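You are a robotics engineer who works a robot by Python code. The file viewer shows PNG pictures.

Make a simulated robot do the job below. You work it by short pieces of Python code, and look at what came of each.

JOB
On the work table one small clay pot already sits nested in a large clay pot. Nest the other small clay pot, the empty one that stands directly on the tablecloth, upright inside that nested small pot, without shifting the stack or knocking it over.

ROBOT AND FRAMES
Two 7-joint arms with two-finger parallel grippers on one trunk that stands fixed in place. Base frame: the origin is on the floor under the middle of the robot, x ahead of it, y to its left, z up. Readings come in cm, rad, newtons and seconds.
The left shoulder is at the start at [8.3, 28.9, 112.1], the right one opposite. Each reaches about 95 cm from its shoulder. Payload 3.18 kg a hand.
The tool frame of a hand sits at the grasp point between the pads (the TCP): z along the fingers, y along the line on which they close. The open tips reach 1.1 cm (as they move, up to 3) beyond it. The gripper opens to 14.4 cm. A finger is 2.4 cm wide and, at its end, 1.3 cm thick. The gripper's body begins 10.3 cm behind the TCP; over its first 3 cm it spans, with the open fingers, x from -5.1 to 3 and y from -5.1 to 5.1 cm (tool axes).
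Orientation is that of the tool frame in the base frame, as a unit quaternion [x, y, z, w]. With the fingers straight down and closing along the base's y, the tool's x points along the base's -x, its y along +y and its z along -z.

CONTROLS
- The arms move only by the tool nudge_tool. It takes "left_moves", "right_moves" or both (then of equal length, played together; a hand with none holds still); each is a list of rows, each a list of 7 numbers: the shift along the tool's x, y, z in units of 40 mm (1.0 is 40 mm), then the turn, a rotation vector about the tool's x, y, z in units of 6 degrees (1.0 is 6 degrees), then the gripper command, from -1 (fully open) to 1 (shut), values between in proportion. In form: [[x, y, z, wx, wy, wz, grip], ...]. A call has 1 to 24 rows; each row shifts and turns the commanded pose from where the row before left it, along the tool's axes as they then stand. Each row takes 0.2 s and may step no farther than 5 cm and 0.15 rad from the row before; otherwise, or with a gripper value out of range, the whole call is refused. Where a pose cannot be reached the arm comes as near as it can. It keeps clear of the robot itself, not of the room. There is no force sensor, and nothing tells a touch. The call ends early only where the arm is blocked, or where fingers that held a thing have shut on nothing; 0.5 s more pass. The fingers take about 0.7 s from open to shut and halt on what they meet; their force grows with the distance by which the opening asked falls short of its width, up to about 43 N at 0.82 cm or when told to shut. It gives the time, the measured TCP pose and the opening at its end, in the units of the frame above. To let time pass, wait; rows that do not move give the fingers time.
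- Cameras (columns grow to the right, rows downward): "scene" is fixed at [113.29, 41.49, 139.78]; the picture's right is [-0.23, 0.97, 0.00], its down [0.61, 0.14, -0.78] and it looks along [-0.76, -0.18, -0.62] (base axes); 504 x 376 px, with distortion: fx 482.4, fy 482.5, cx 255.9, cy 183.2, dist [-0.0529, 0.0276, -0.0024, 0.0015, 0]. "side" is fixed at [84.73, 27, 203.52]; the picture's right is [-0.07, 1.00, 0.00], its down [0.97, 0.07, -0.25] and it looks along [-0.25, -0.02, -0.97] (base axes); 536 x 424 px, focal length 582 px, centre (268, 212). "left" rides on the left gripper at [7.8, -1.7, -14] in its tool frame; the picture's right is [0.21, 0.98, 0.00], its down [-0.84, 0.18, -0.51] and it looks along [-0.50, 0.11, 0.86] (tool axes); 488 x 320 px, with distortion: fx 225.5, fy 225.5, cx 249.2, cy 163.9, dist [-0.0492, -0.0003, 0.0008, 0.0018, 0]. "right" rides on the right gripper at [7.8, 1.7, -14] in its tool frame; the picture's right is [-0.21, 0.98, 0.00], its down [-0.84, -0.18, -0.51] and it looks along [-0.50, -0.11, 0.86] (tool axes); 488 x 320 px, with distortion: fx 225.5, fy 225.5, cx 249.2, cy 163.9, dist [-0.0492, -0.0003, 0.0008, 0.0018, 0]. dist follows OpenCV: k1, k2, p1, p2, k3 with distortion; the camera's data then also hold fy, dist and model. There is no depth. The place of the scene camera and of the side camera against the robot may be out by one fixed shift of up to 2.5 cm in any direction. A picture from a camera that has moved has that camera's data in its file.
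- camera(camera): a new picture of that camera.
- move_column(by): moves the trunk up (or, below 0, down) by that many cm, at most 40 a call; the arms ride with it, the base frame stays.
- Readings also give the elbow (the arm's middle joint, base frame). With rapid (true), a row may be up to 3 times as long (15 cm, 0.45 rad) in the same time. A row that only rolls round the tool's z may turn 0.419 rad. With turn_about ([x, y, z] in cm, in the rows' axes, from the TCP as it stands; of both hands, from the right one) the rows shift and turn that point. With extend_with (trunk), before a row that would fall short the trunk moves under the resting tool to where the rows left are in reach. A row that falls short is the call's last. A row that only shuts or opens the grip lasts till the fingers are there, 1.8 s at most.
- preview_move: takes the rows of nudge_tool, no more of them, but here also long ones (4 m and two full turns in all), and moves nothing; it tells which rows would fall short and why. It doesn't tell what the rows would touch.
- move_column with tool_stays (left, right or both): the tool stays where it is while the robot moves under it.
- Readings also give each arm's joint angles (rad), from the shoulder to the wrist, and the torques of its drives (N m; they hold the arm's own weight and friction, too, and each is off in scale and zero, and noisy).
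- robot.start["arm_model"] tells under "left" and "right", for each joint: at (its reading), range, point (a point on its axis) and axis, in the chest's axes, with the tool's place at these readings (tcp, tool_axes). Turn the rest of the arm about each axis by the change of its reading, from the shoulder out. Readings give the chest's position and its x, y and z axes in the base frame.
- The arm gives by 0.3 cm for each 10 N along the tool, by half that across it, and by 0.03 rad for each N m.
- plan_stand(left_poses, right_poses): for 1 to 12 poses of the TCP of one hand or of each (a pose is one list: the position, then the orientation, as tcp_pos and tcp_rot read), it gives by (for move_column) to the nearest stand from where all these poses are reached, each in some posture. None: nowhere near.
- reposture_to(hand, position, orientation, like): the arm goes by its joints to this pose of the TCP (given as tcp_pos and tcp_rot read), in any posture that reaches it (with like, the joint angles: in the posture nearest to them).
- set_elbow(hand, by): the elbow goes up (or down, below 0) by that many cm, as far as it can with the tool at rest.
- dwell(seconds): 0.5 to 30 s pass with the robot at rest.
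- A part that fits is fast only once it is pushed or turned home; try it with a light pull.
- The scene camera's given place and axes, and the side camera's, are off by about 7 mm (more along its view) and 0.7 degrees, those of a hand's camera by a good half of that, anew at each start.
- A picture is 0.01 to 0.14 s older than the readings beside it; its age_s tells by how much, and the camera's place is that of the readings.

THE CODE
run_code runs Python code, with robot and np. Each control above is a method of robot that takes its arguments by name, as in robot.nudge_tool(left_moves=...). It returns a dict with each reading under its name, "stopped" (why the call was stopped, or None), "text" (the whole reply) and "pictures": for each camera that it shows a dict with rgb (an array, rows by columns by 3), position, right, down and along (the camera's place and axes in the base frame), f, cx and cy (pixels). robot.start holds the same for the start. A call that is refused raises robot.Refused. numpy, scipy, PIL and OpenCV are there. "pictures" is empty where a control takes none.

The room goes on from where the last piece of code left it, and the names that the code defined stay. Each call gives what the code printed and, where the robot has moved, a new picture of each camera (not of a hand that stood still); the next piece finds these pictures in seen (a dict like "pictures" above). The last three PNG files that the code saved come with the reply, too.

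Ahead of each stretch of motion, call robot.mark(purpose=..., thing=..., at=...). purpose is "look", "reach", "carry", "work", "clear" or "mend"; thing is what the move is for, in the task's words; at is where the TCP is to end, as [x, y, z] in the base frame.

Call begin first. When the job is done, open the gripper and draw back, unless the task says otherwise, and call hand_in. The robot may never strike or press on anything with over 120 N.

Request:
begin()

```text
The code runs in /workdir/runs/start0.
time_s: 0.0
left_tcp_pos: [41.75, 43.58, 108.81]
left_tcp_rot: [-0.001, 1.0, 0.0, 0.0]
left_width: 14.42
left_joint angles: [0.206, 2.311, 0.148, 2.021, 2.836, -1.696, 0.948]
left_joint torques: [6.69, 14.28, 8.15, -4.0, -0.11, -0.06, 0.1]
left_elbow: [10.24, 55.28, 137.01]
right_tcp_pos: [41.9, 1.91, 108.7]
right_tcp_rot: [0.0, 1.0, 0.0, 0.0]
right_width: 14.36
right_joint angles: [2.217, 0.161, -1.473, 1.724, -1.751, 2.039, -2.215]
right_joint torques: [20.33, 5.54, 7.97, -2.22, -0.13, 0.21, 0.01]
right_elbow: [40.37, -31.28, 129.45]
trunk travel left (down, up): [-20.4, 16.6]
chest position: [6.35, -0.19, 112.48]
chest axes: [[0.9871, 0.0004, -0.1601], [-0.0004, 1.0, 0.0], [0.1601, 0.0001, 0.9871]]
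at 0 s; pictures: scene, right, left, side
```

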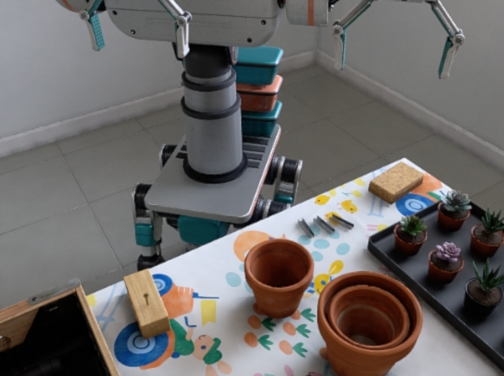

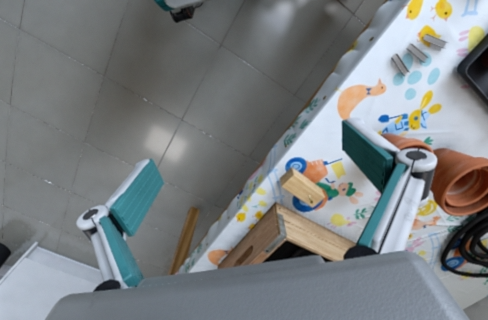

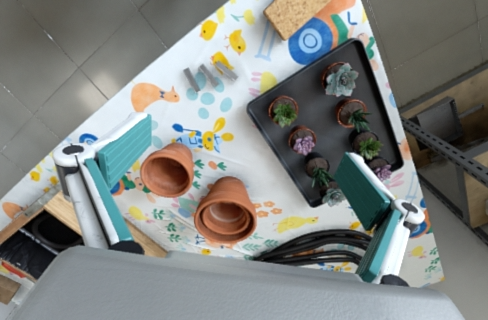

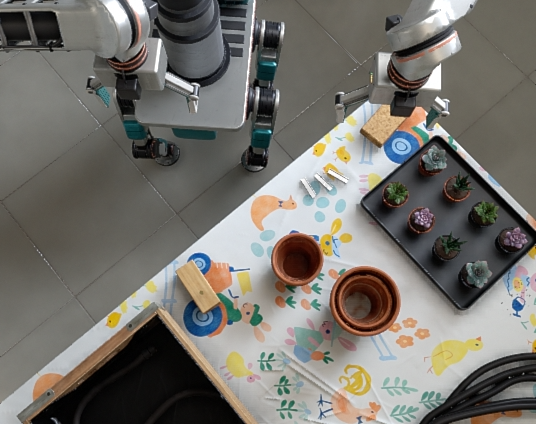

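```python
from PIL import Image
import cv2
P=robot.start['pictures']
for k,v in P.items():
    print(k,{a:(b if a!='rgb' else b.shape) for a,b in v.items()})
def crop(pic,box,s,name):
    im=Image.fromarray(pic['rgb']).crop(box); im=im.resize((im.width*s,im.height*s),Image.BICUBIC); im.save(name)
crop(P['scene'],(230,220,440,376),5,'a.png')
crop(P['side'],(260,220,410,350),7,'b.png')
crop(P['left'],(125,130,275,260),7,'c.png')
print(robot.start['arm_model'])
print(robot.start.keys())
```

```text
scene {'position': array([113.29,  41.49, 139.78]), 'right': array([-0.2306,  0.9731,  0.    ]), 'down': array([ 0.6065,  0.1437, -0.782 ]), 'along': array([-0.7609, -0.1803, -0.6233]), 'f': 482.4, 'cx': 255.9, 'cy': 183.2, 'fy': 482.5, 'dist': array([-0.0529,  0.0276, -0.0024,  0.0015,  0.    ]), 'model': 'radial', 'age_s': 0.04, 'rgb': (376, 504, 3)}
right {'position': array([ 33.98,   3.44, 122.62]), 'right': array([ 2.080e-01,  9.781e-01, -6.000e-04]), 'down': array([ 0.8436, -0.1791,  0.5062]), 'along': array([ 0.4951, -0.1058, -0.8624]), 'f': 225.5, 'cx': 249.2, 'cy': 163.9, 'fy': 225.5, 'dist': array([-0.0492, -0.0003,  0.0008,  0.0018,  0.    ]), 'model': 'radial', 'age_s': 0.021, 'rgb': (320, 488, 3)}
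left {'position': array([ 34.03,  42.02, 122.86]), 'right': array([-2.104e-01,  9.776e-01,  1.000e-04]), 'down': array([0.8424, 0.1812, 0.5075]), 'along': array([ 0.4961,  0.1068, -0.8617]), 'f': 225.5, 'cx': 249.2, 'cy': 163.9, 'fy': 225.5, 'dist': array([-0.0492, -0.0003,  0.0008,  0.0018,  0.    ]), 'model': 'radial', 'age_s': 0.041, 'rgb': (320, 488, 3)}
side {'position': array([ 84.73,  27.  , 203.52]), 'right': array([-0.0704,  0.9975,  0.    ]), 'down': array([ 0.9654,  0.0681, -0.2516]), 'along': array([-0.251 , -0.0177, -0.9678]), 'f': 582.5, 'cx': 268.0, 'cy': 212.0, 'age_s': 0.025, 'rgb': (424, 536, 3)}
{'left': {'at': [0.20525, 2.31047, 0.14888, 2.02144, 2.83599, -1.69716, 0.94736], 'range': [[-1.15192, 2.96706], [-0.40143, 2.56563], [-2.56563, 2.56563], [0.03491, 2.51327], [-2.86234, 2.86234], [-2.86234, 2.86234], [-3.00197, 3.00197]], 'point': [[2.0, 21.56, 0.0], [2.0, 28.86, 0.0], [0.5, 36.93, 7.21], [-0.04, 55.44, 24.98], [10.66, 52.95, 27.16], [31.48, 43.55, 26.94], [32.36, 43.55, 21.52]], 'axis': [[0.0, -1.0, 0.0], [0.979, 0.0, 0.2038], [0.1373, -0.7387, -0.6598], [0.294, 0.6665, -0.685], [-0.9113, 0.4117, 0.0095], [-0.7737, -0.5064, 0.3807], [-0.1607, -0.0002, 0.987]], 'slides': [False, False, False, False, False, False, False], 'tcp': [35.51, 43.55, 2.17], 'tool_axes': [[-0.987, -0.0011, -0.1607], [-0.0011, 1.0, 0.0], [0.1607, 0.0002, -0.987]]}, 'right': {'at': [2.21587, 0.16127, -1.47376, 1.72473, -1.75057, 2.03785, -2.2143], 'range': [[-1.15192, 2.96706], [-0.40143, 2.56563], [-2.56563, 2.56563], [0.03491, 2.51327], [-2.86234, 2.86234], [-2.86234, 2.86234], [-3.00197, 3.00197]], 'point': [[2.0, -21.56, 0.0], [2.0, -28.86, 0.0], [10.61, -30.61, 6.48], [30.93, -31.63, 22.15], [32.83, -20.95, 24.93], [31.64, 1.79, 26.77], [32.51, 1.79, 21.34]], 'axis':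 [[0.0, -1.0, 0.0], [0.6013, 0.0, -0.799], [0.7887, -0.1605, 0.5935], [-0.6109, -0.0957, 0.7859], [-0.0524, 0.9954, 0.0804], [-0.6047, 0.5195, -0.6038], [0.1589, 0.0003, -0.9873]], 'slides': [False, False, False, False, False, False, False], 'tcp': [35.62, 1.8, 1.98], 'tool_axes': [[-0.9873, -0.0004, -0.1589], [-0.0004, 1.0, 0.0002], [0.1589, 0.0003, -0.9873]]}}
dict_keys(['stopped', 'text', 'time_s', 'left_tcp_pos', 'left_tcp_rot', 'left_width', 'left_joint angles', 'left_joint torques', 'left_elbow', 'right_tcp_pos', 'right_tcp_rot', 'right_width', 'right_joint angles', 'right_joint torques', 'right_elbow', 'trunk travel left (down, up)', 'chest position', 'chest axes', 'pictures', 'arm_model'])
at 0 s; pictures: a.png, b.png, c.png
```

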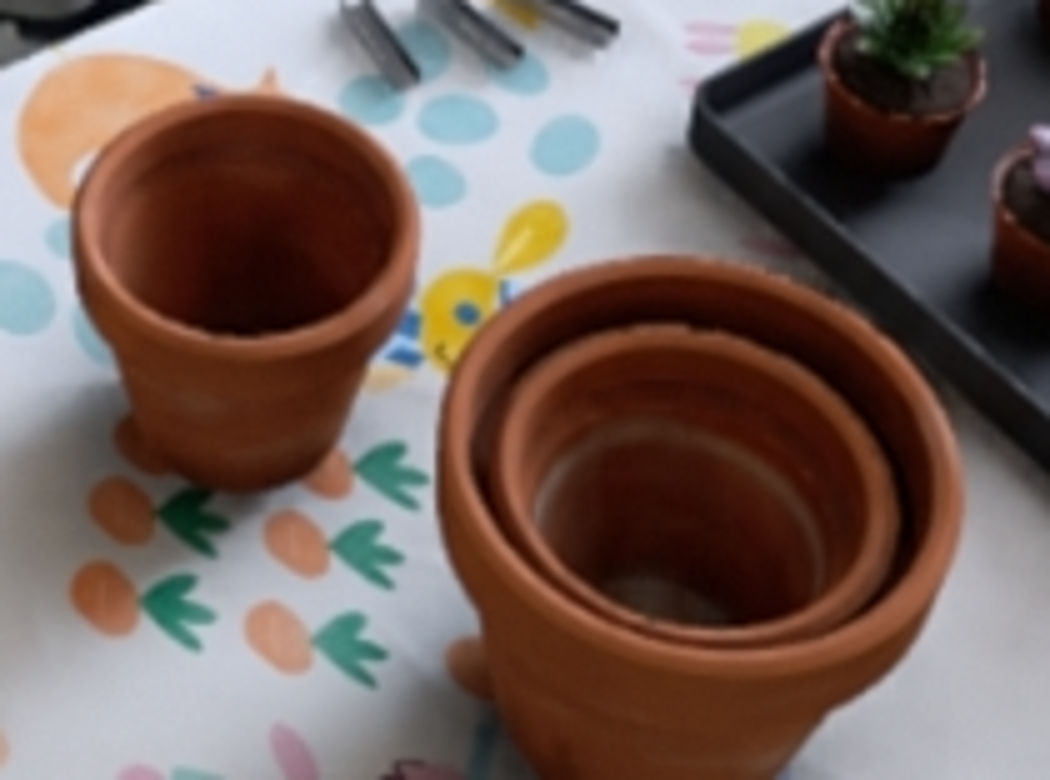

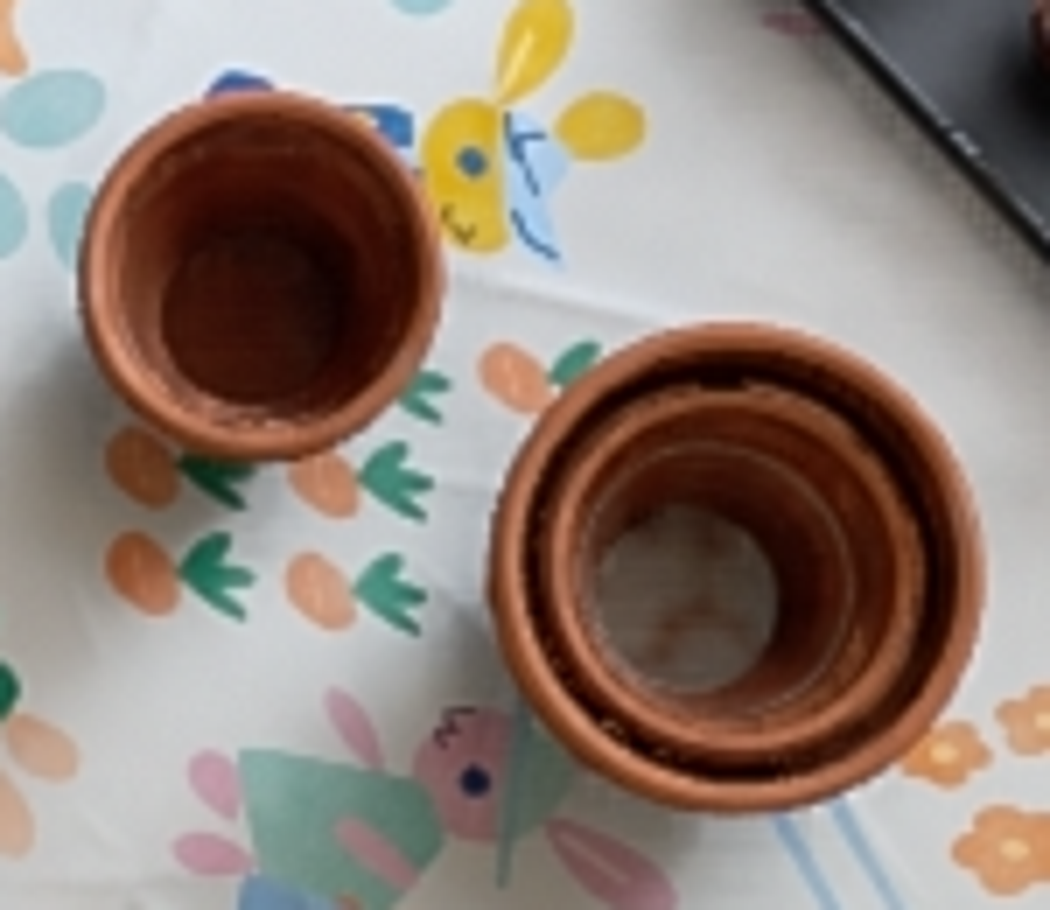

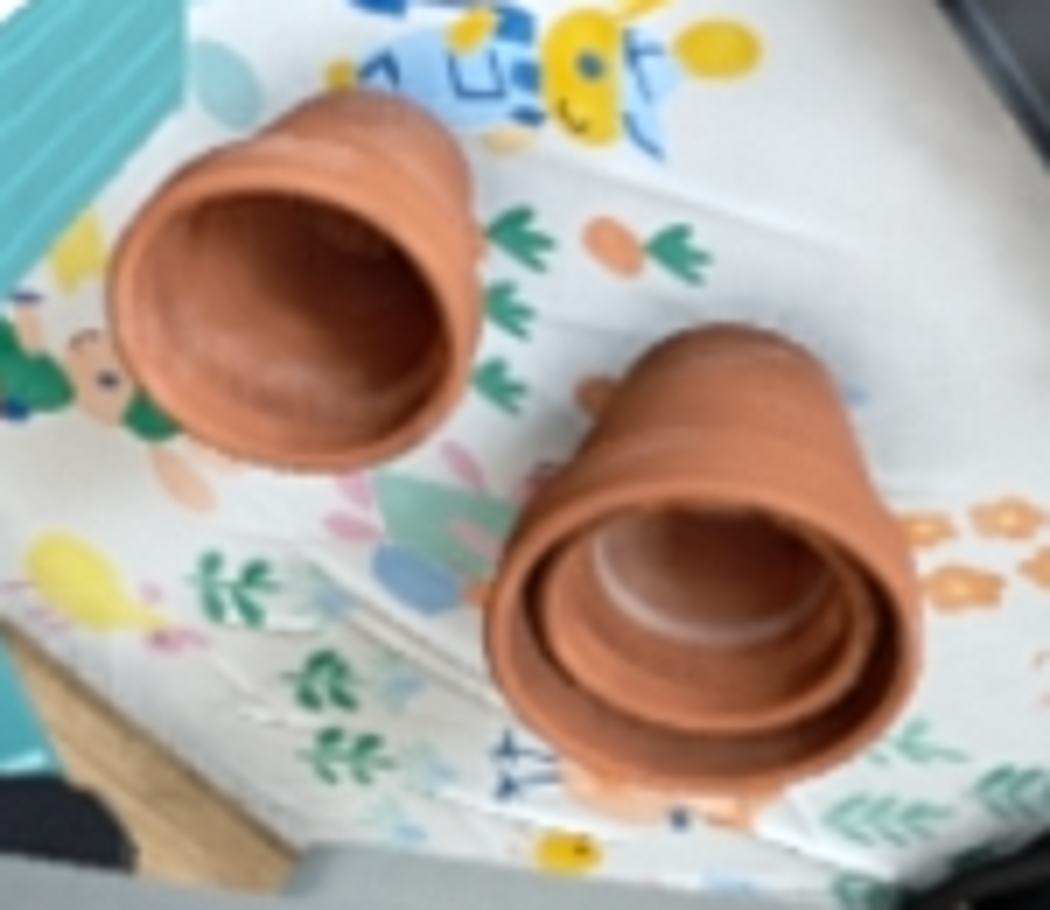

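```python
crop(P['scene'],(0,0,504,376),3,'a.png')
crop(P['side'],(0,0,536,424),3,'b.png')
crop(P['left'],(0,0,488,320),3,'c.png')
```

```text
at 0 s; pictures: a.png, b.png, c.png
```

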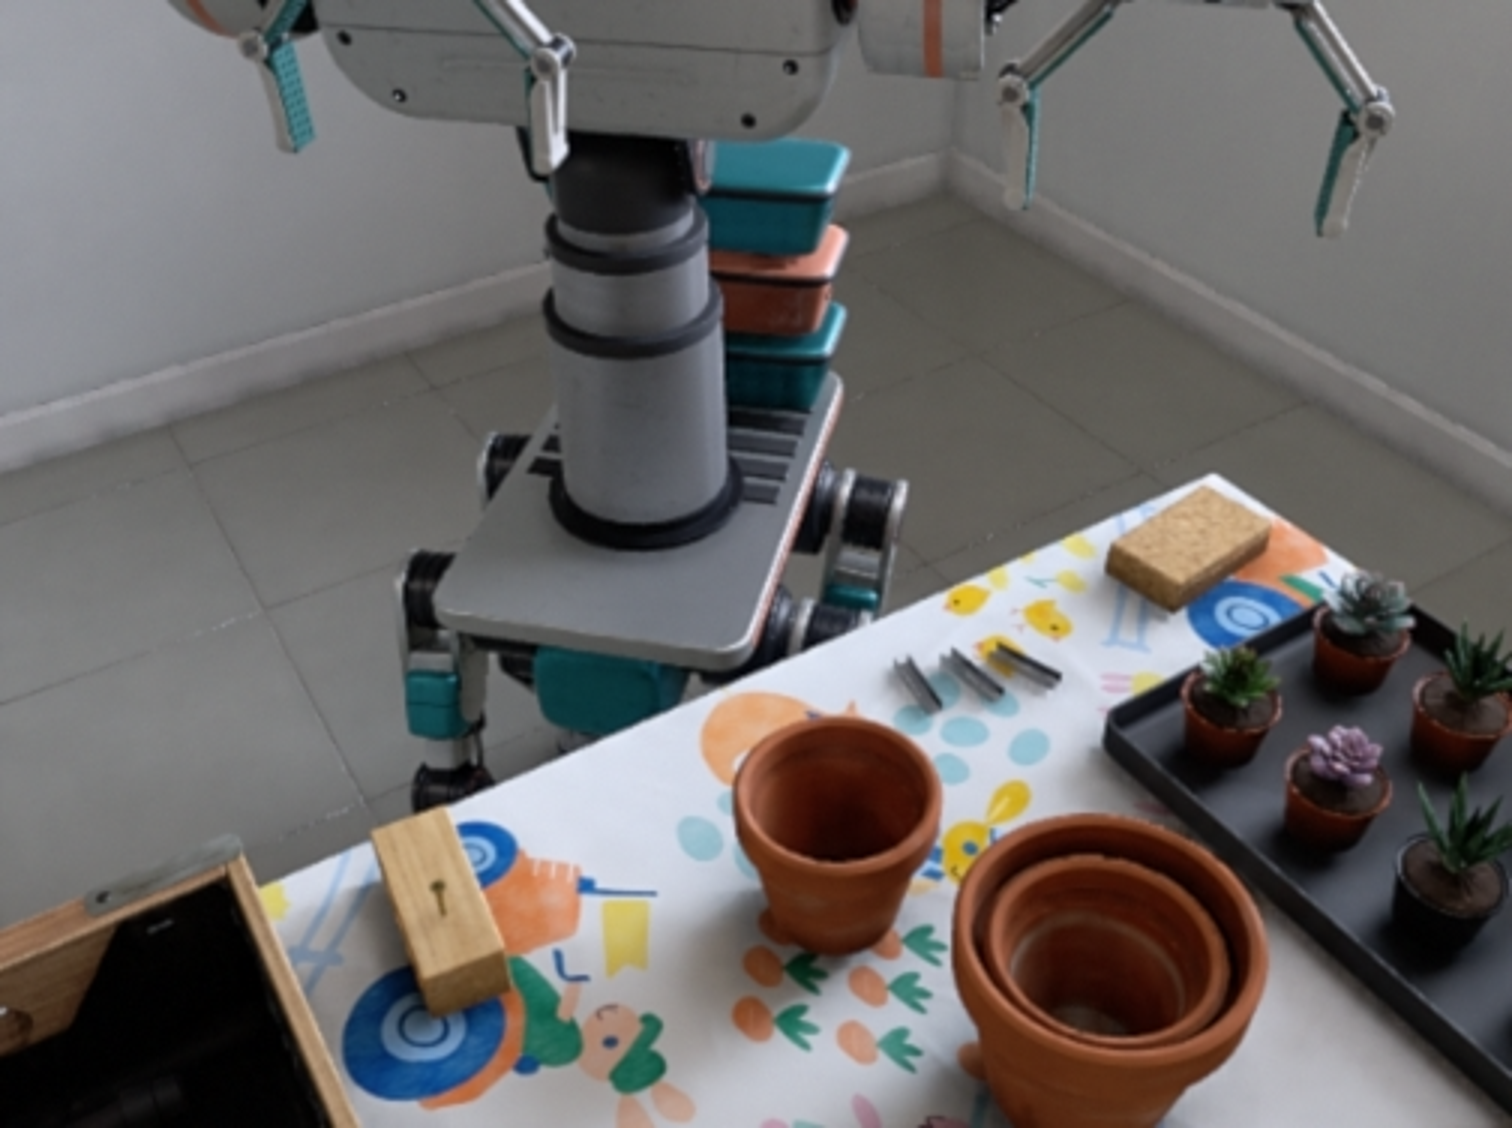

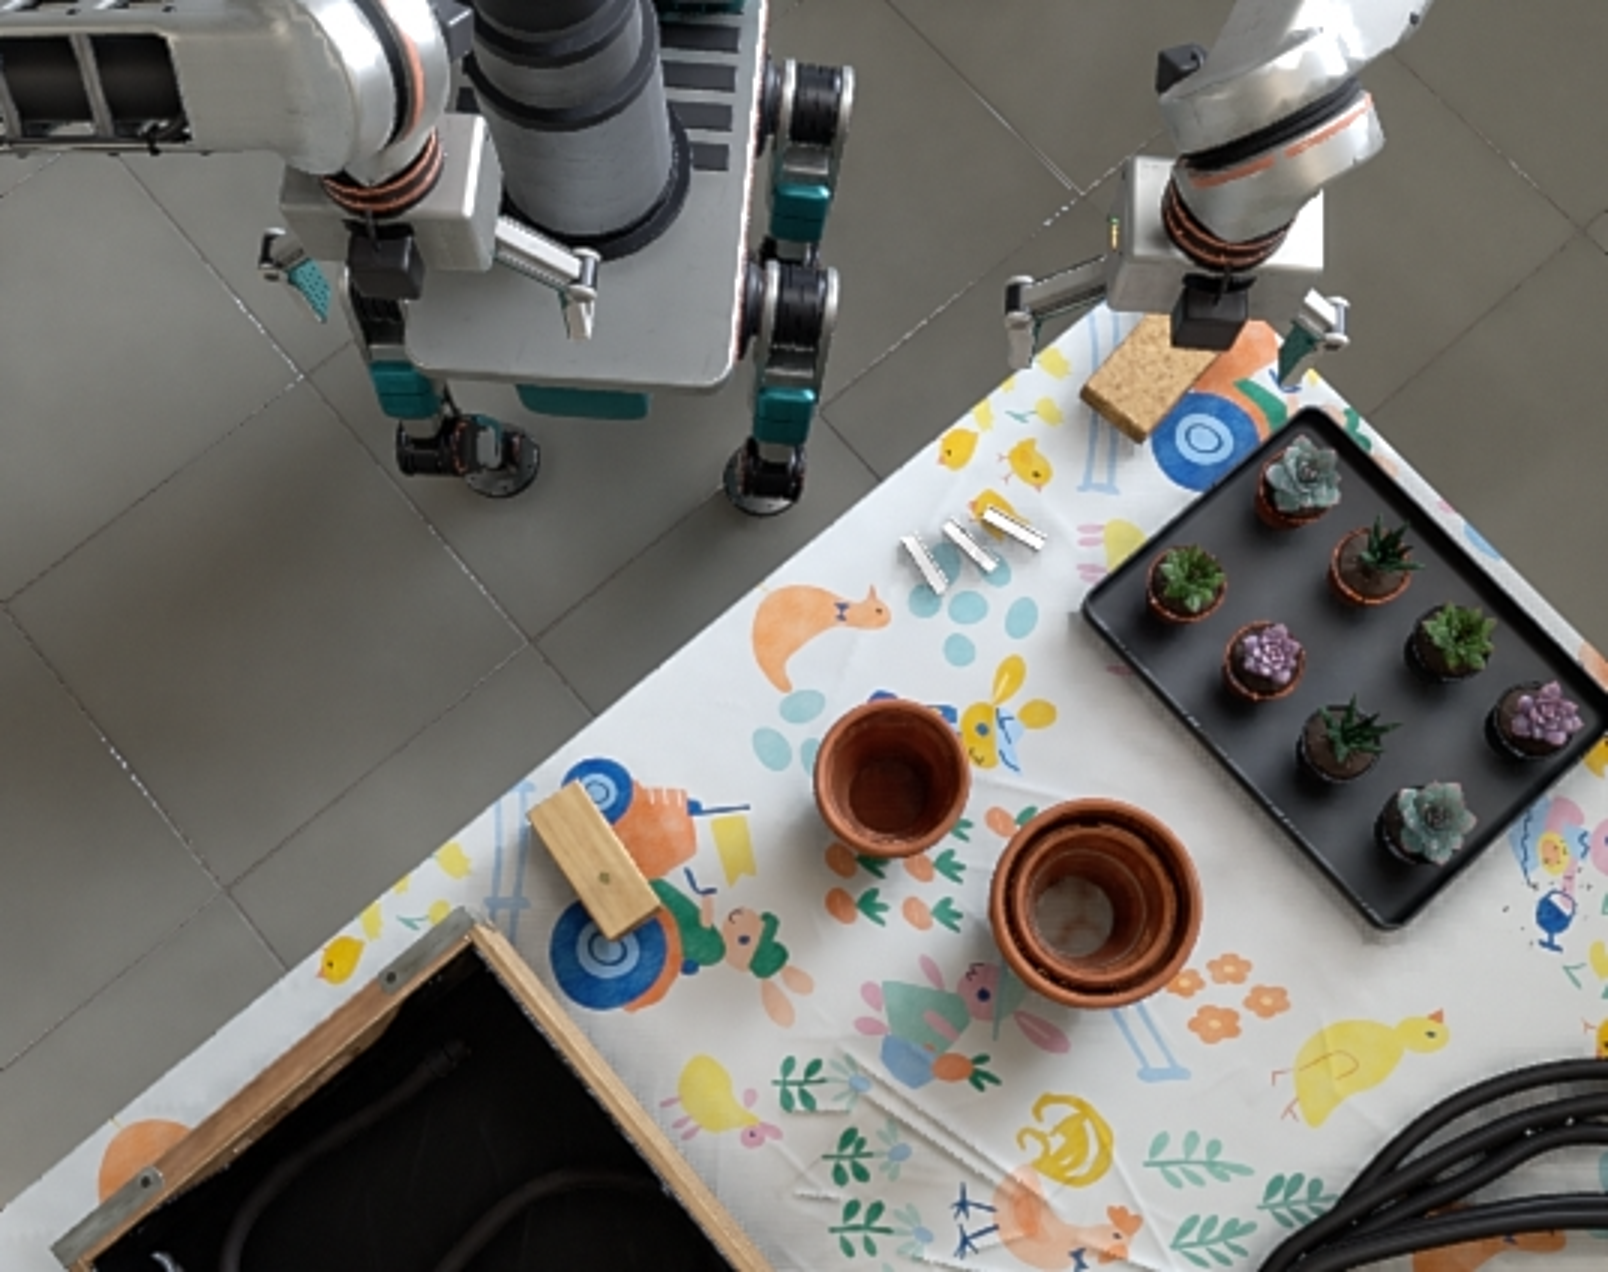

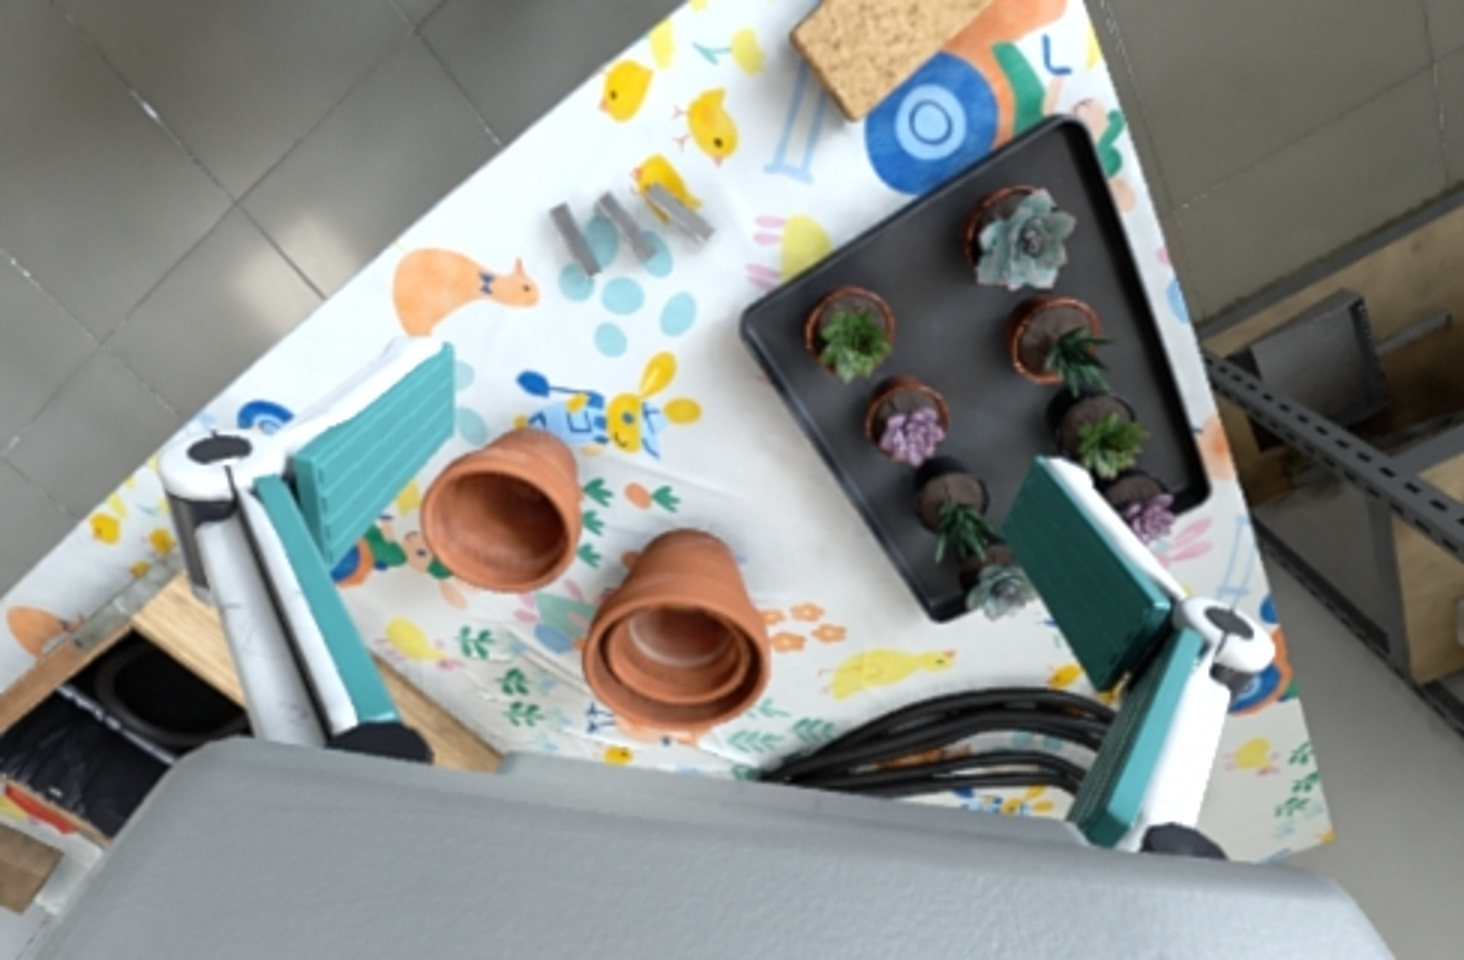

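```python
crop(P['right'],(248,0,488,280),5,'d.png')
```

```text
at 0 s; pictures: d.png
```

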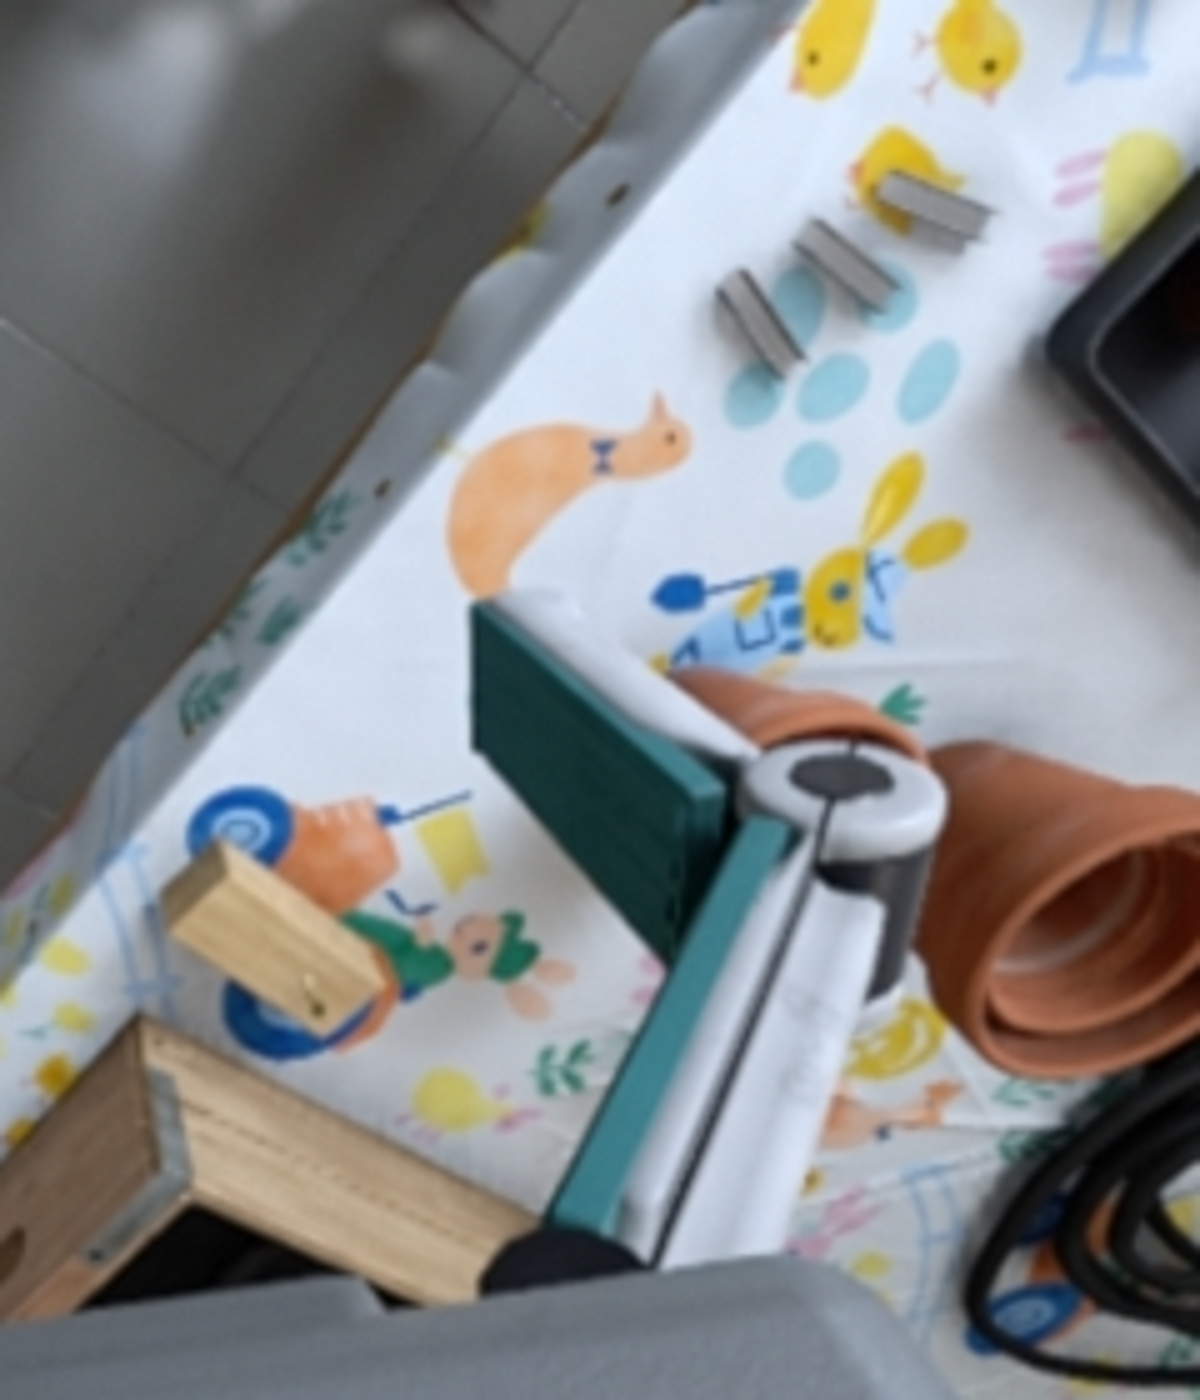

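```python
from scipy.optimize import least_squares
from scipy.spatial.transform import Rotation as Rot
def cam(pic,d=np.zeros(6)):
    R=np.array([pic['right'],pic['down'],pic['along']]).T
    u,s,vt=np.linalg.svd(R);R=u@vt
    R=R@Rot.from_rotvec(d[3:]).as_matrix()
    return dict(p=np.array(pic['position'])+d[:3],R=R,K=np.array([[pic['f'],0,pic['cx']],[0,pic.get('fy',pic['f']),pic['cy']],[0,0,1]]),D=np.array(pic.get('dist',np.zeros(5)),float))
def proj(c,X):
    X=np.atleast_2d(X).astype(float); Y=(X-c['p'])@c['R']
    x=Y[:,0]/Y[:,2];y=Y[:,1]/Y[:,2];r2=x*x+y*y;k1,k2,p1,p2,k3=c['D']
    g=1+k1*r2+k2*r2*r2
    xd=x*g+2*p1*x*y+p2*(r2+2*x*x);yd=y*g+p1*(r2+2*y*y)+2*p2*x*y
    return np.c_[xd*c['K'][0,0]+c['K'][0,2],yd*c['K'][1,1]+c['K'][1,2]]
def ray(c,uv):
    n=cv2.undistortPoints(np.array(uv,float).reshape(-1,1,2),c['K'],c['D']).reshape(-1,2)
    return np.c_[n,np.ones(len(n))]@c['R'].T
def onz(c,uv,z):
    r=ray(c,uv);return c['p']+r*((z-c['p'][2])/r[:,2:3])
def px(X,s,o=(0,0)): return np.array(X,float)/s+np.array(o)-0.5
S=lambda *a:px(a,3); Rr=lambda *a:px(a,5,(248,0))
F=[dict(scene=px((466,313),5,(230,220)),side=px((471,160),7,(260,220)),left=px((591,66),7,(125,130)),right=Rr(841,593)),
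dict(scene=S(1029,746),side=S(1021,617),left=S(678,314),right=Rr(929,381)),
dict(scene=S(964,732),side=S(967,607),left=S(622,296),right=Rr(833,386)),
dict(side=S(959,650),left=S(611,340),right=Rr(812,469)),
dict(scene=S(1055,622),side=S(1036,473),left=S(719,144),right=Rr(990,66)),
dict(side=S(948,453),left=S(612,95),right=Rr(812,58)),
dict(scene=S(1241,614),side=S(1203,438),left=S(930,122)),
dict(scene=S(610,1042),side=S(743,940),left=S(422,553),right=Rr(479,947)),
dict(scene=S(476,853),side=S(597,790),right=Rr(238,833)),
dict(scene=S(423,1026),side=S(603,949)),
dict(side=S(1229,969),left=S(807,612)),dict(side=S(1267,1001),left=S(829,633)),dict(side=S(1214,1024),left=S(786,642)),
dict(side=S(1430,1035),left=S(938,659)),
dict(side=S(841,611),left=S(487,284),right=Rr(602,456)),
dict(scene=S(754,1018),side=S(841,905)),dict(scene=S(857,1041),side=S(917,912))]
tips=[(np.array([41.75,43.58-7.85,107.7]),dict(scene=S(1019,205),side=S(1019,362))),
(np.array([41.75,43.58+7.85,107.7]),dict(scene=S(1329,234))),
(np.array([41.9,1.91-7.85,107.6]),dict(scene=S(295,148))),
(np.array([41.9,1.91+7.85,107.6]),dict(scene=S(548,170),side=S(580,332)))]
names=['scene','side','left','right']
def unpack(x):
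    sh=x[24:27]
    return {n:cam(P[n],x[6*i:6*i+6]+(np.r_[sh,0,0,0] if i<2 else 0)) for i,n in enumerate(names)}
def res(x,wt=0.3):
    C=unpack(x);z=x[27];r=[]
    for j,f in enumerate(F):
        X=np.r_[x[28+2*j:30+2*j],z]
        for n,uv in f.items(): r+=list((proj(C[n],X)[0]-uv)/0.5)
    for X,f in tips:
        for n,uv in f.items(): r+=list((proj(C[n],X)[0]-uv)*wt)
    for i in range(4):
        k=1 if i<2 else 0.55
        r+=list(x[6*i:6*i+3]/(0.5*k))+list(x[6*i+3:6*i+6]/(0.008*k))
    r+=list(x[24:27]/1.3)
    return np.array(r)
x0=np.r_[np.zeros(27),75,np.concatenate([onz(cam(P['side']),f['side'],75)[0,:2] for f in F])]
sol=least_squares(res,x0);x=sol.x
np.set_printoptions(precision=3,suppress=True,linewidth=150)
print(x[:24].reshape(4,6),x[24:28],sol.cost);print(res(x))
cov=np.linalg.inv(sol.jac.T@sol.jac);print(np.sqrt(np.diag(cov))[24:30])
C=unpack(x);ZT=x[27];X0=x.copy()
```

```text
[[ 0.184 -0.49   0.798 -0.007 -0.008  0.013]
 [-0.136  0.295 -0.666 -0.001  0.001 -0.006]
 [-0.183  0.029  0.154 -0.006  0.004  0.002]
 [-0.214  0.118  0.137  0.003  0.003  0.001]] [ 0.321 -1.32   0.895 74.132] 27.871720454424885
[ 0.069 -0.112  0.173  0.541  0.022 -0.339 -0.27  -0.156 -0.687 -0.338  0.288  0.175  0.481  0.076  0.09   0.071 -0.435 -1.235  0.39   0.222  0.493
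  0.045 -0.042  0.714  0.104 -0.179 -0.049 -0.224  0.076  0.384 -0.874  2.657  0.451  0.707 -0.302 -1.057  0.438 -0.945 -0.254 -0.587  0.534  0.519
 -0.423 -0.097  1.935 -0.183 -0.516 -0.427 -1.416 -0.066  0.742 -0.241 -0.122 -0.066 -0.27  -0.02  -0.511  1.063 -0.961  0.329  0.117  0.149  0.806
 -1.311 -0.349  0.104  0.437 -0.266  0.021 -0.101 -0.045  0.161 -0.139 -0.005  0.18   0.074 -0.028  0.109  0.056 -0.187 -0.531 -0.755  0.59   1.798
 -0.024  0.168  0.118 -0.333 -0.007  0.179  0.068 -0.089 -0.077  0.121  0.232 -0.41  -0.252  0.537 -0.17  -0.468  0.164 -0.889 -0.367 -0.574  0.576
 -0.525  0.48  -0.669  0.477 -0.696  0.367 -0.981  1.597 -0.852 -0.952  1.605 -0.272  0.59  -1.332 -0.118  0.133 -0.735 -0.665  0.107  0.559 -1.457
  0.932  0.364 -0.779  0.428  0.499  0.689  0.771  0.323  0.247 -1.015  0.689]
[0.582 0.536 0.563 0.362 0.238 0.207]
at 0 s; pictures: none, as the robot has not moved
```

```python
O=dict(scene=(5,(230,220)),side=(7,(260,220)),left=(7,(125,130)))
rim=dict(A=dict(scene=[(250,102),(150,125),(88,220),(120,295),(240,350),(350,318),(408,225),(360,138)],
side=[(265,102),(145,148),(96,275),(145,395),(265,444),(385,392),(432,272),(385,152)],
left=[(260,170),(165,195),(125,290),(185,410),(320,455),(430,410),(462,320),(400,215)]),
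L=dict(scene=[(680,266),(530,305),(456,440),(510,570),(730,662),(890,605),(945,490),(850,325)],
side=[(740,337),(575,405),(510,570),(575,730),(740,797),(905,730),(968,570),(905,405)],
left=[(705,490),(560,525),(502,620),(570,735),(720,780),(860,735),(905,640),(840,530)]),
N=dict(scene=[(680,335),(560,365),(506,460),(560,570),(720,635),(840,600),(885,510),(810,380)],
side=[(735,402),(610,455),(562,575),(610,695),(735,745),(860,695),(908,575),(860,455)],
left=[(548,600),(600,690),(715,725),(820,695),(865,620)]))
fit={}
for k,d in rim.items():
    def rr(q):
        return np.concatenate([np.linalg.norm(onz(C[n],px(p,*O[n]),q[2])[:,:2]-q[:2],axis=1)-q[3] for n,p in d.items()])
    s=least_squares(rr,[65,33,84,5]);fit[k]=s.x;print(k,s.x,np.std(s.fun))
def circ(c,r,n=120):
    t=np.linspace(0,2*np.pi,n);return np.c_[c[0]+r*np.cos(t),c[1]+r*np.sin(t),np.full(n,c[2])]
def overlay(pic,c,box,s,curves,name):
    im=Image.fromarray(pic['rgb']).crop(box); im=np.array(im.resize((im.width*s,im.height*s),Image.BICUBIC))
    for i,X in enumerate(curves):
        uv=(proj(c,X)+0.5-np.array(box[:2]))*s
        col=[(0,255,0),(0,255,255),(255,255,0),(255,0,255),(80,80,255)][i%5]
        for p in uv: cv2.circle(im,(int(round(p[0])),int(round(p[1]))),1,col,-1)
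    Image.fromarray(im).save(name)
A=fit['A'];L=fit['L'];N=fit['N']
cs=[circ(A[:3],A[3]+0.45),circ(A[:3],A[3]-0.4),circ([A[0],A[1],ZT],3.3),circ([A[0],A[1],A[2]-2.2],A[3]+0.3),circ(N[:3],N[3]),circ(L[:3],L[3]),circ([L[0],L[1],ZT],4.3)]
overlay(P['scene'],C['scene'],(230,220,440,376),5,cs,'a.png')
overlay(P['side'],C['side'],(260,220,410,350),7,cs,'b.png')
overlay(P['left'],C['left'],(125,130,275,260),7,cs,'c.png')
```

```text
A [63.218 30.68  83.631  5.127] 0.10555232544539933
L [71.184 44.769 86.263  6.554] 0.11157951669031295
N [71.258 44.816 85.119  5.043] 0.12530573846419035
at 0 s; pictures: a.png, b.png, c.png
```

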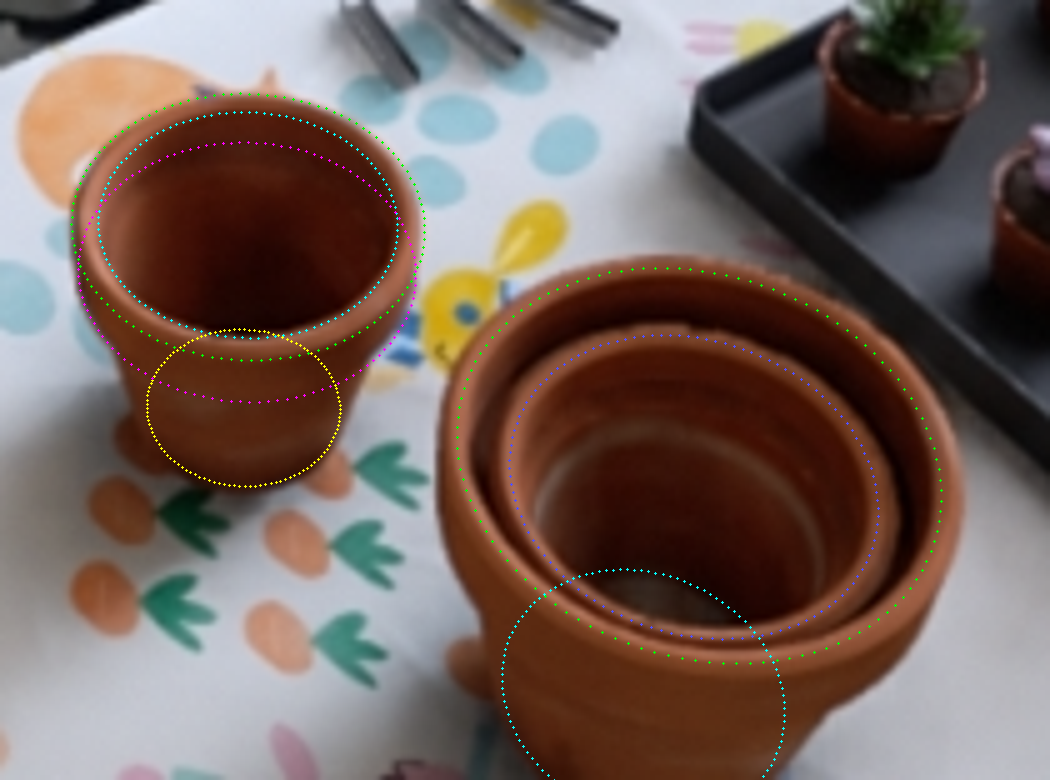

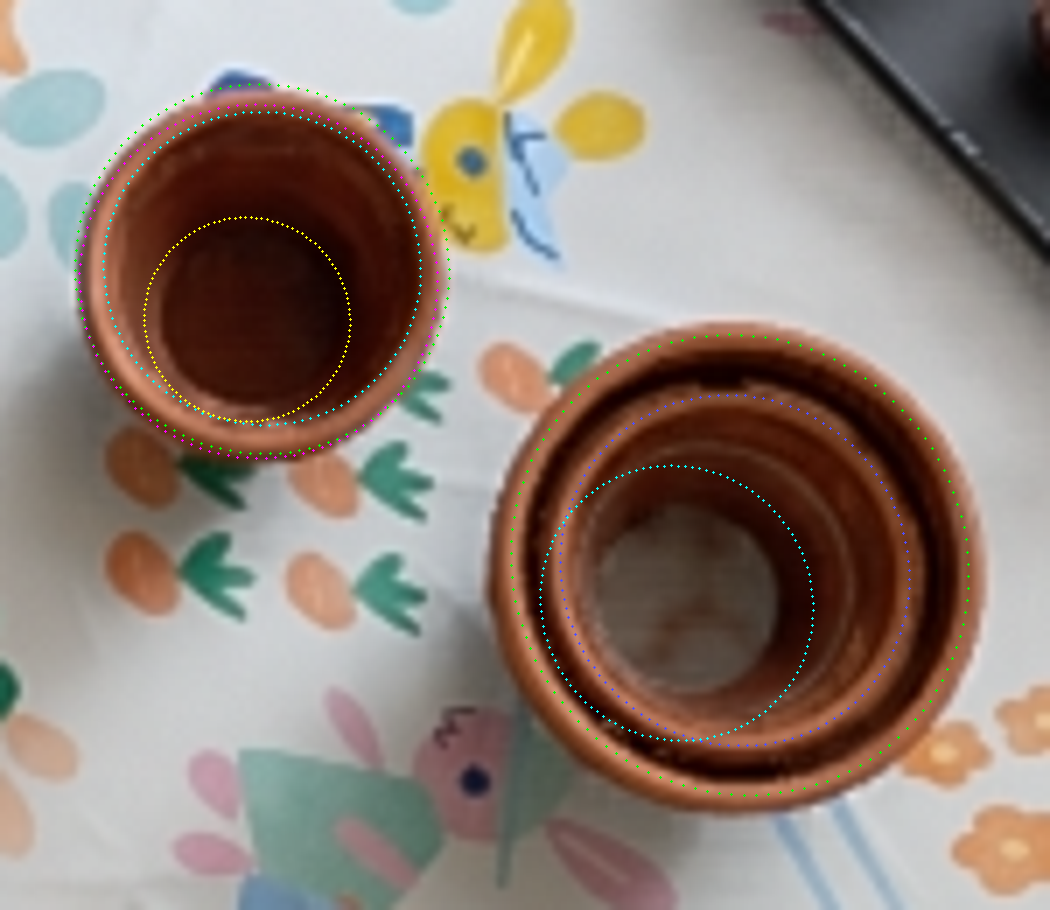

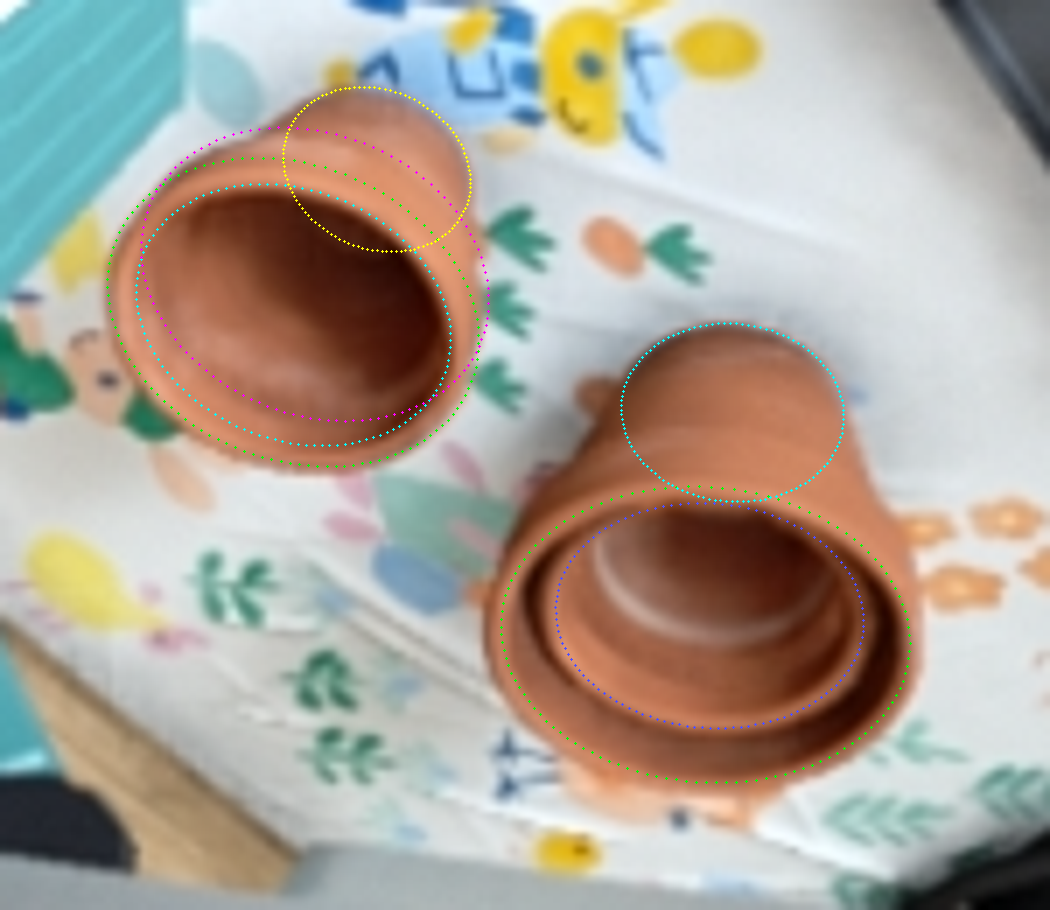

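```python
Rg=Rot.from_euler('z',15,degrees=True)*Rot.from_quat([0,1,0,0]);qg=Rg.as_quat()
def g_of(w): return float(np.clip(1-2*w/14.4,-1,1))
def rows_from(p0,R0,poses,grips):
    rows=[];p=np.array(p0,float);R=R0
    for (p1,R1),g in zip(poses,grips):
        rows.append([*(R.inv().apply(np.array(p1)-p)/4),*((R.inv()*R1).as_rotvec()/np.radians(6)),g]);p=np.array(p1,float);R=R1
    return [[float(a) for a in r] for r in rows]
def bez(pts,n,ease=True):
    pts=np.array(pts,float);t=np.linspace(0,1,400)[:,None];from math import comb
    m=len(pts)-1;B=sum(comb(m,i)*t**i*(1-t)**(m-i)*pts[i] for i in range(m+1))
    s=np.r_[0,np.cumsum(np.linalg.norm(np.diff(B,axis=0),axis=1))];u=np.arange(1,n+1)/n
    if ease:u=u*u*(3-2*u)
    return np.c_[[np.interp(u*s[-1],s,B[:,k]) for k in range(3)]].T,u
def path(st,ctrl,R1,n,g):
    p0=np.array(st['left_tcp_pos']);R0=Rot.from_quat(st['left_tcp_rot'])
    ps,u=bez([p0]+list(ctrl),n);rv=(R0.inv()*R1).as_rotvec()
    return rows_from(p0,R0,[(p,R0*Rot.from_rotvec(rv*a)) for p,a in zip(ps,u)],[g]*n)
st=robot.start
W=[[A[0],A[1],89.5],[A[0],A[1],84.4],[A[0],A[1],99.5],[N[0],N[1],99.5],[N[0],N[1],88.5]]
print(robot.plan_stand(left_poses=[[*map(float,w),*map(float,qg)] for w in W])['text'])
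print(robot.preview_move(left_moves=rows_from(st['left_tcp_pos'],Rot.from_quat(st['left_tcp_rot']),[(w,Rg) for w in W],[-1]*5))['text'])
```

```text
by: -10.0
every row is in reach
at 0 s; pictures: scene, side
```

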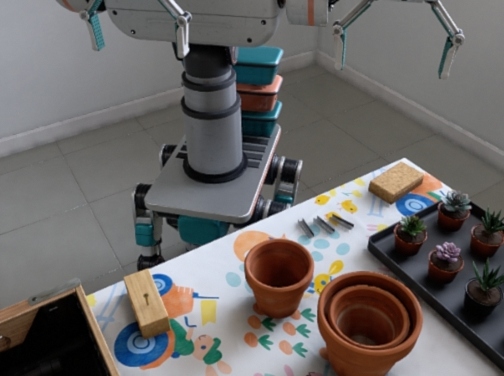

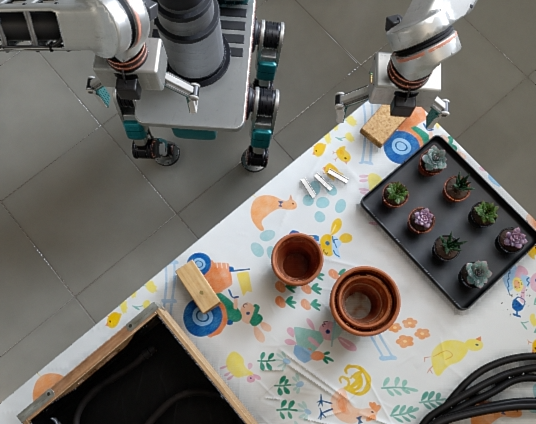

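```python
for dx in (1,2,3,5):
    W2=[[w[0]+dx,w[1],w[2]] for w in W]
    print(dx,robot.preview_move(left_moves=rows_from(st['left_tcp_pos'],Rot.from_quat(st['left_tcp_rot']),[(w,Rg) for w in W2],[-1]*5))['text'])
for w in W: print(w,robot.plan_stand(left_poses=[[*map(float,w),*map(float,qg)]])['text'])
```

```text
1 every row is in reach
2 left hand would fall short: row 4 (row 4: joint 1, 2 at its end (1 is at the shoulder); short by 1.1 cm and 0.0 rad; another posture of the arm reaches the last pose; with extend_with the robot looks for a place from which the rows are in reach)
3 left hand would fall short: row 4, 5 (row 4: joint 1, 2 at its end (1 is at the shoulder); short by 3.2 cm and 0.0 rad; another posture of the arm reaches the last pose; with extend_with the robot looks for a place from which the rows are in reach)
5 left hand would fall short: row 4, 5 (row 4: joint 1, 2 at its end (1 is at the shoulder); short by 9.3 cm and 0.0 rad; another posture of the arm reaches the last pose; with extend_with the robot looks for a place from which the rows are in reach)
[np.float64(63.21789556059735), np.float64(30.68033249096175), 89.5] by: 0.0
[np.float64(63.21789556059735), np.float64(30.68033249096175), 84.4] by: 0.0
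[np.float64(63.21789556059735), np.float64(30.68033249096175), 99.5] by: 0.0
[np.float64(71.25847003287146), np.float64(44.81591410386739), 99.5] by: -10.0
[np.float64(71.25847003287146), np.float64(44.81591410386739), 88.5] by: -20.0
at 0 s; pictures: scene, side
```

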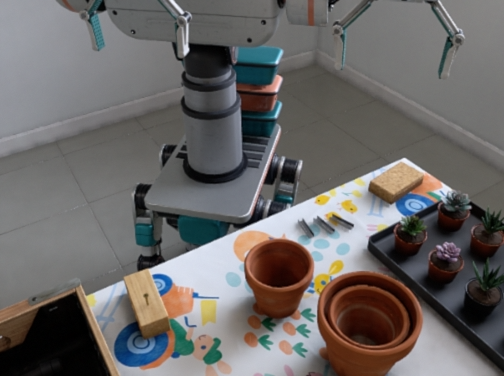

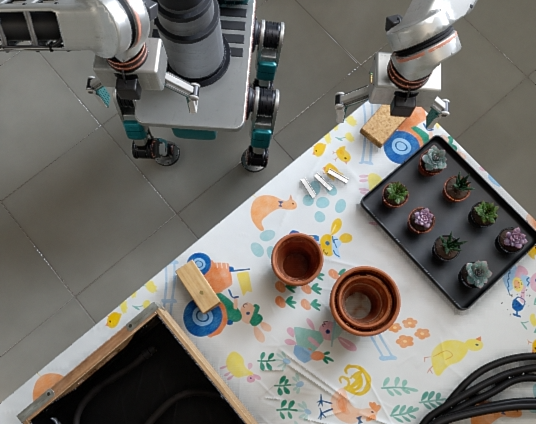

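```python
M=robot.start['arm_model']['left'];lim=np.array(M['range'])
def fk(q):
    pts=np.array(M['point']+[M['tcp']],float);ax=np.array(M['axis'],float);T=np.array(M['tool_axes'],float)
    for i in range(7):
        R=Rot.from_rotvec(ax[i]*(q[i]-M['at'][i]))
        pts[i+1:]=R.apply(pts[i+1:]-pts[i])+pts[i]
        if i<6: ax[i+1:]=R.apply(ax[i+1:])
        T=R.apply(T)
    return pts,T.T
def ik(p,R,q0,cp,cR):
    pl=cR.T@(np.array(p)-cp);Rl=cR.T@R.as_matrix()
    def f(q):
        pts,T=fk(q);m=np.minimum(q-lim[:,0],lim[:,1]-q)
        return np.r_[pts[-1]-pl,30*Rot.from_matrix(T.T@Rl).as_rotvec(),0.3*np.maximum(0,0.5-m)]
    s=least_squares(f,q0,bounds=(lim[:,0],lim[:,1]));return s.x,np.linalg.norm(s.fun[:6]),cR@fk(s.x)[0][3]+cp
cp=np.array(st['chest position']);cR=np.array(st['chest axes']).T
for dz in (0,-10):
    q=np.array(M['at'])
    for w in W:
        q,e,el=ik(w,Rg,q,cp+[0,0,dz],cR);print(dz,np.array(w),q,round(e,2),el)
q=np.array([1.8,0.5,-1.4,1.0,-1.7,2,-1.])
for w in W:
    q,e,el=ik(w,Rg,q,cp,cR);print('alt',np.array(w),q,round(e,2),el)
for dx in (0,2,4,6,9,12):
    print(dx,[robot.plan_stand(left_poses=[[float(N[0]+dx),float(N[1]),z,*map(float,qg)]])['text'] for z in (88.5,94,99.5)])
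```

```text
0 [63.218 30.68  89.5  ] [-0.944  2.49   0.909  1.524  2.403 -1.481  1.373] 0.0 [ 36.372  48.789 124.102]
0 [63.218 30.68  84.4  ] [-0.992  2.521  0.828  1.523  2.344 -1.331  1.32 ] 0.0 [ 37.458  47.969 122.782]
0 [63.218 30.68  99.5  ] [-0.892  2.463  1.102  1.462  2.545 -1.809  1.501] 0.0 [ 35.144  49.37  125.81 ]
0 [71.258 44.816 99.5  ] [-1.05   2.507  1.167  0.867  2.559 -1.981  1.095] 0.0 [ 37.765  47.961 121.914]
0 [71.258 44.816 88.5  ] [-1.119  2.498  0.954  0.959  2.508 -1.628  0.944] 0.0 [ 38.184  48.483 119.219]
-10 [63.218 30.68  89.5  ] [-0.892  2.463  1.102  1.462  2.545 -1.809  1.501] 0.0 [ 35.143  49.369 115.811]
-10 [63.218 30.68  84.4  ] [-0.915  2.469  1.002  1.504  2.467 -1.638  1.433] 0.0 [ 35.606  49.29  114.99 ]
-10 [63.218 30.68  99.5  ] [-0.853  2.502  1.281  1.31   2.734 -2.16   1.653] 0.0 [ 35.085  48.023 117.763]
-10 [71.258 44.816 99.5  ] [-1.065  2.566  1.567  0.7    2.552 -2.436  1.328] 0.69 [ 38.636  45.889 113.056]
-10 [71.258 44.816 88.5  ] [-1.054  2.502  1.143  0.882  2.554 -1.945  1.08 ] 0.0 [ 37.725  48.118 111.721]
alt [63.218 30.68  89.5  ] [ 2.106  0.698 -2.081  1.524 -1.738  1.591 -2.637] 0.0 [ 36.441  49.993 121.584]
alt [63.218 30.68  84.4  ] [ 2.011  0.699 -2.077  1.523 -1.77   1.504 -2.585] 0.0 [ 37.194  50.013 118.869]
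alt [63.218 30.68  99.5  ] [ 2.277  0.667 -2.086  1.461 -1.686  1.776 -2.77 ] 0.0 [ 34.99   49.072 126.539]
alt [71.258 44.816 99.5  ] [ 2.304  0.674 -2.322  1.173 -1.571  1.628 -3.002] 4.12 [ 34.566  49.61  126.546]
alt [71.258 44.816 88.5  ] [ 2.095  0.679 -2.272  1.117 -1.572  1.502 -3.002] 2.15 [ 36.905  49.671 120.885]
0 ['by: -20.0', 'by: -10.0', 'by: -10.0']
2 ['by: -20.0', 'by: -10.0', 'by: -10.0']
4 ['by: -20.0', 'by: -20.0', 'by: None']
6 ['by: -20.0', 'by: -20.0', 'by: None']
9 ['by: -20.0', 'by: None', 'by: None']
12 ['by: None', 'by: None', 'by: None']
at 0 s; pictures: scene, side
```

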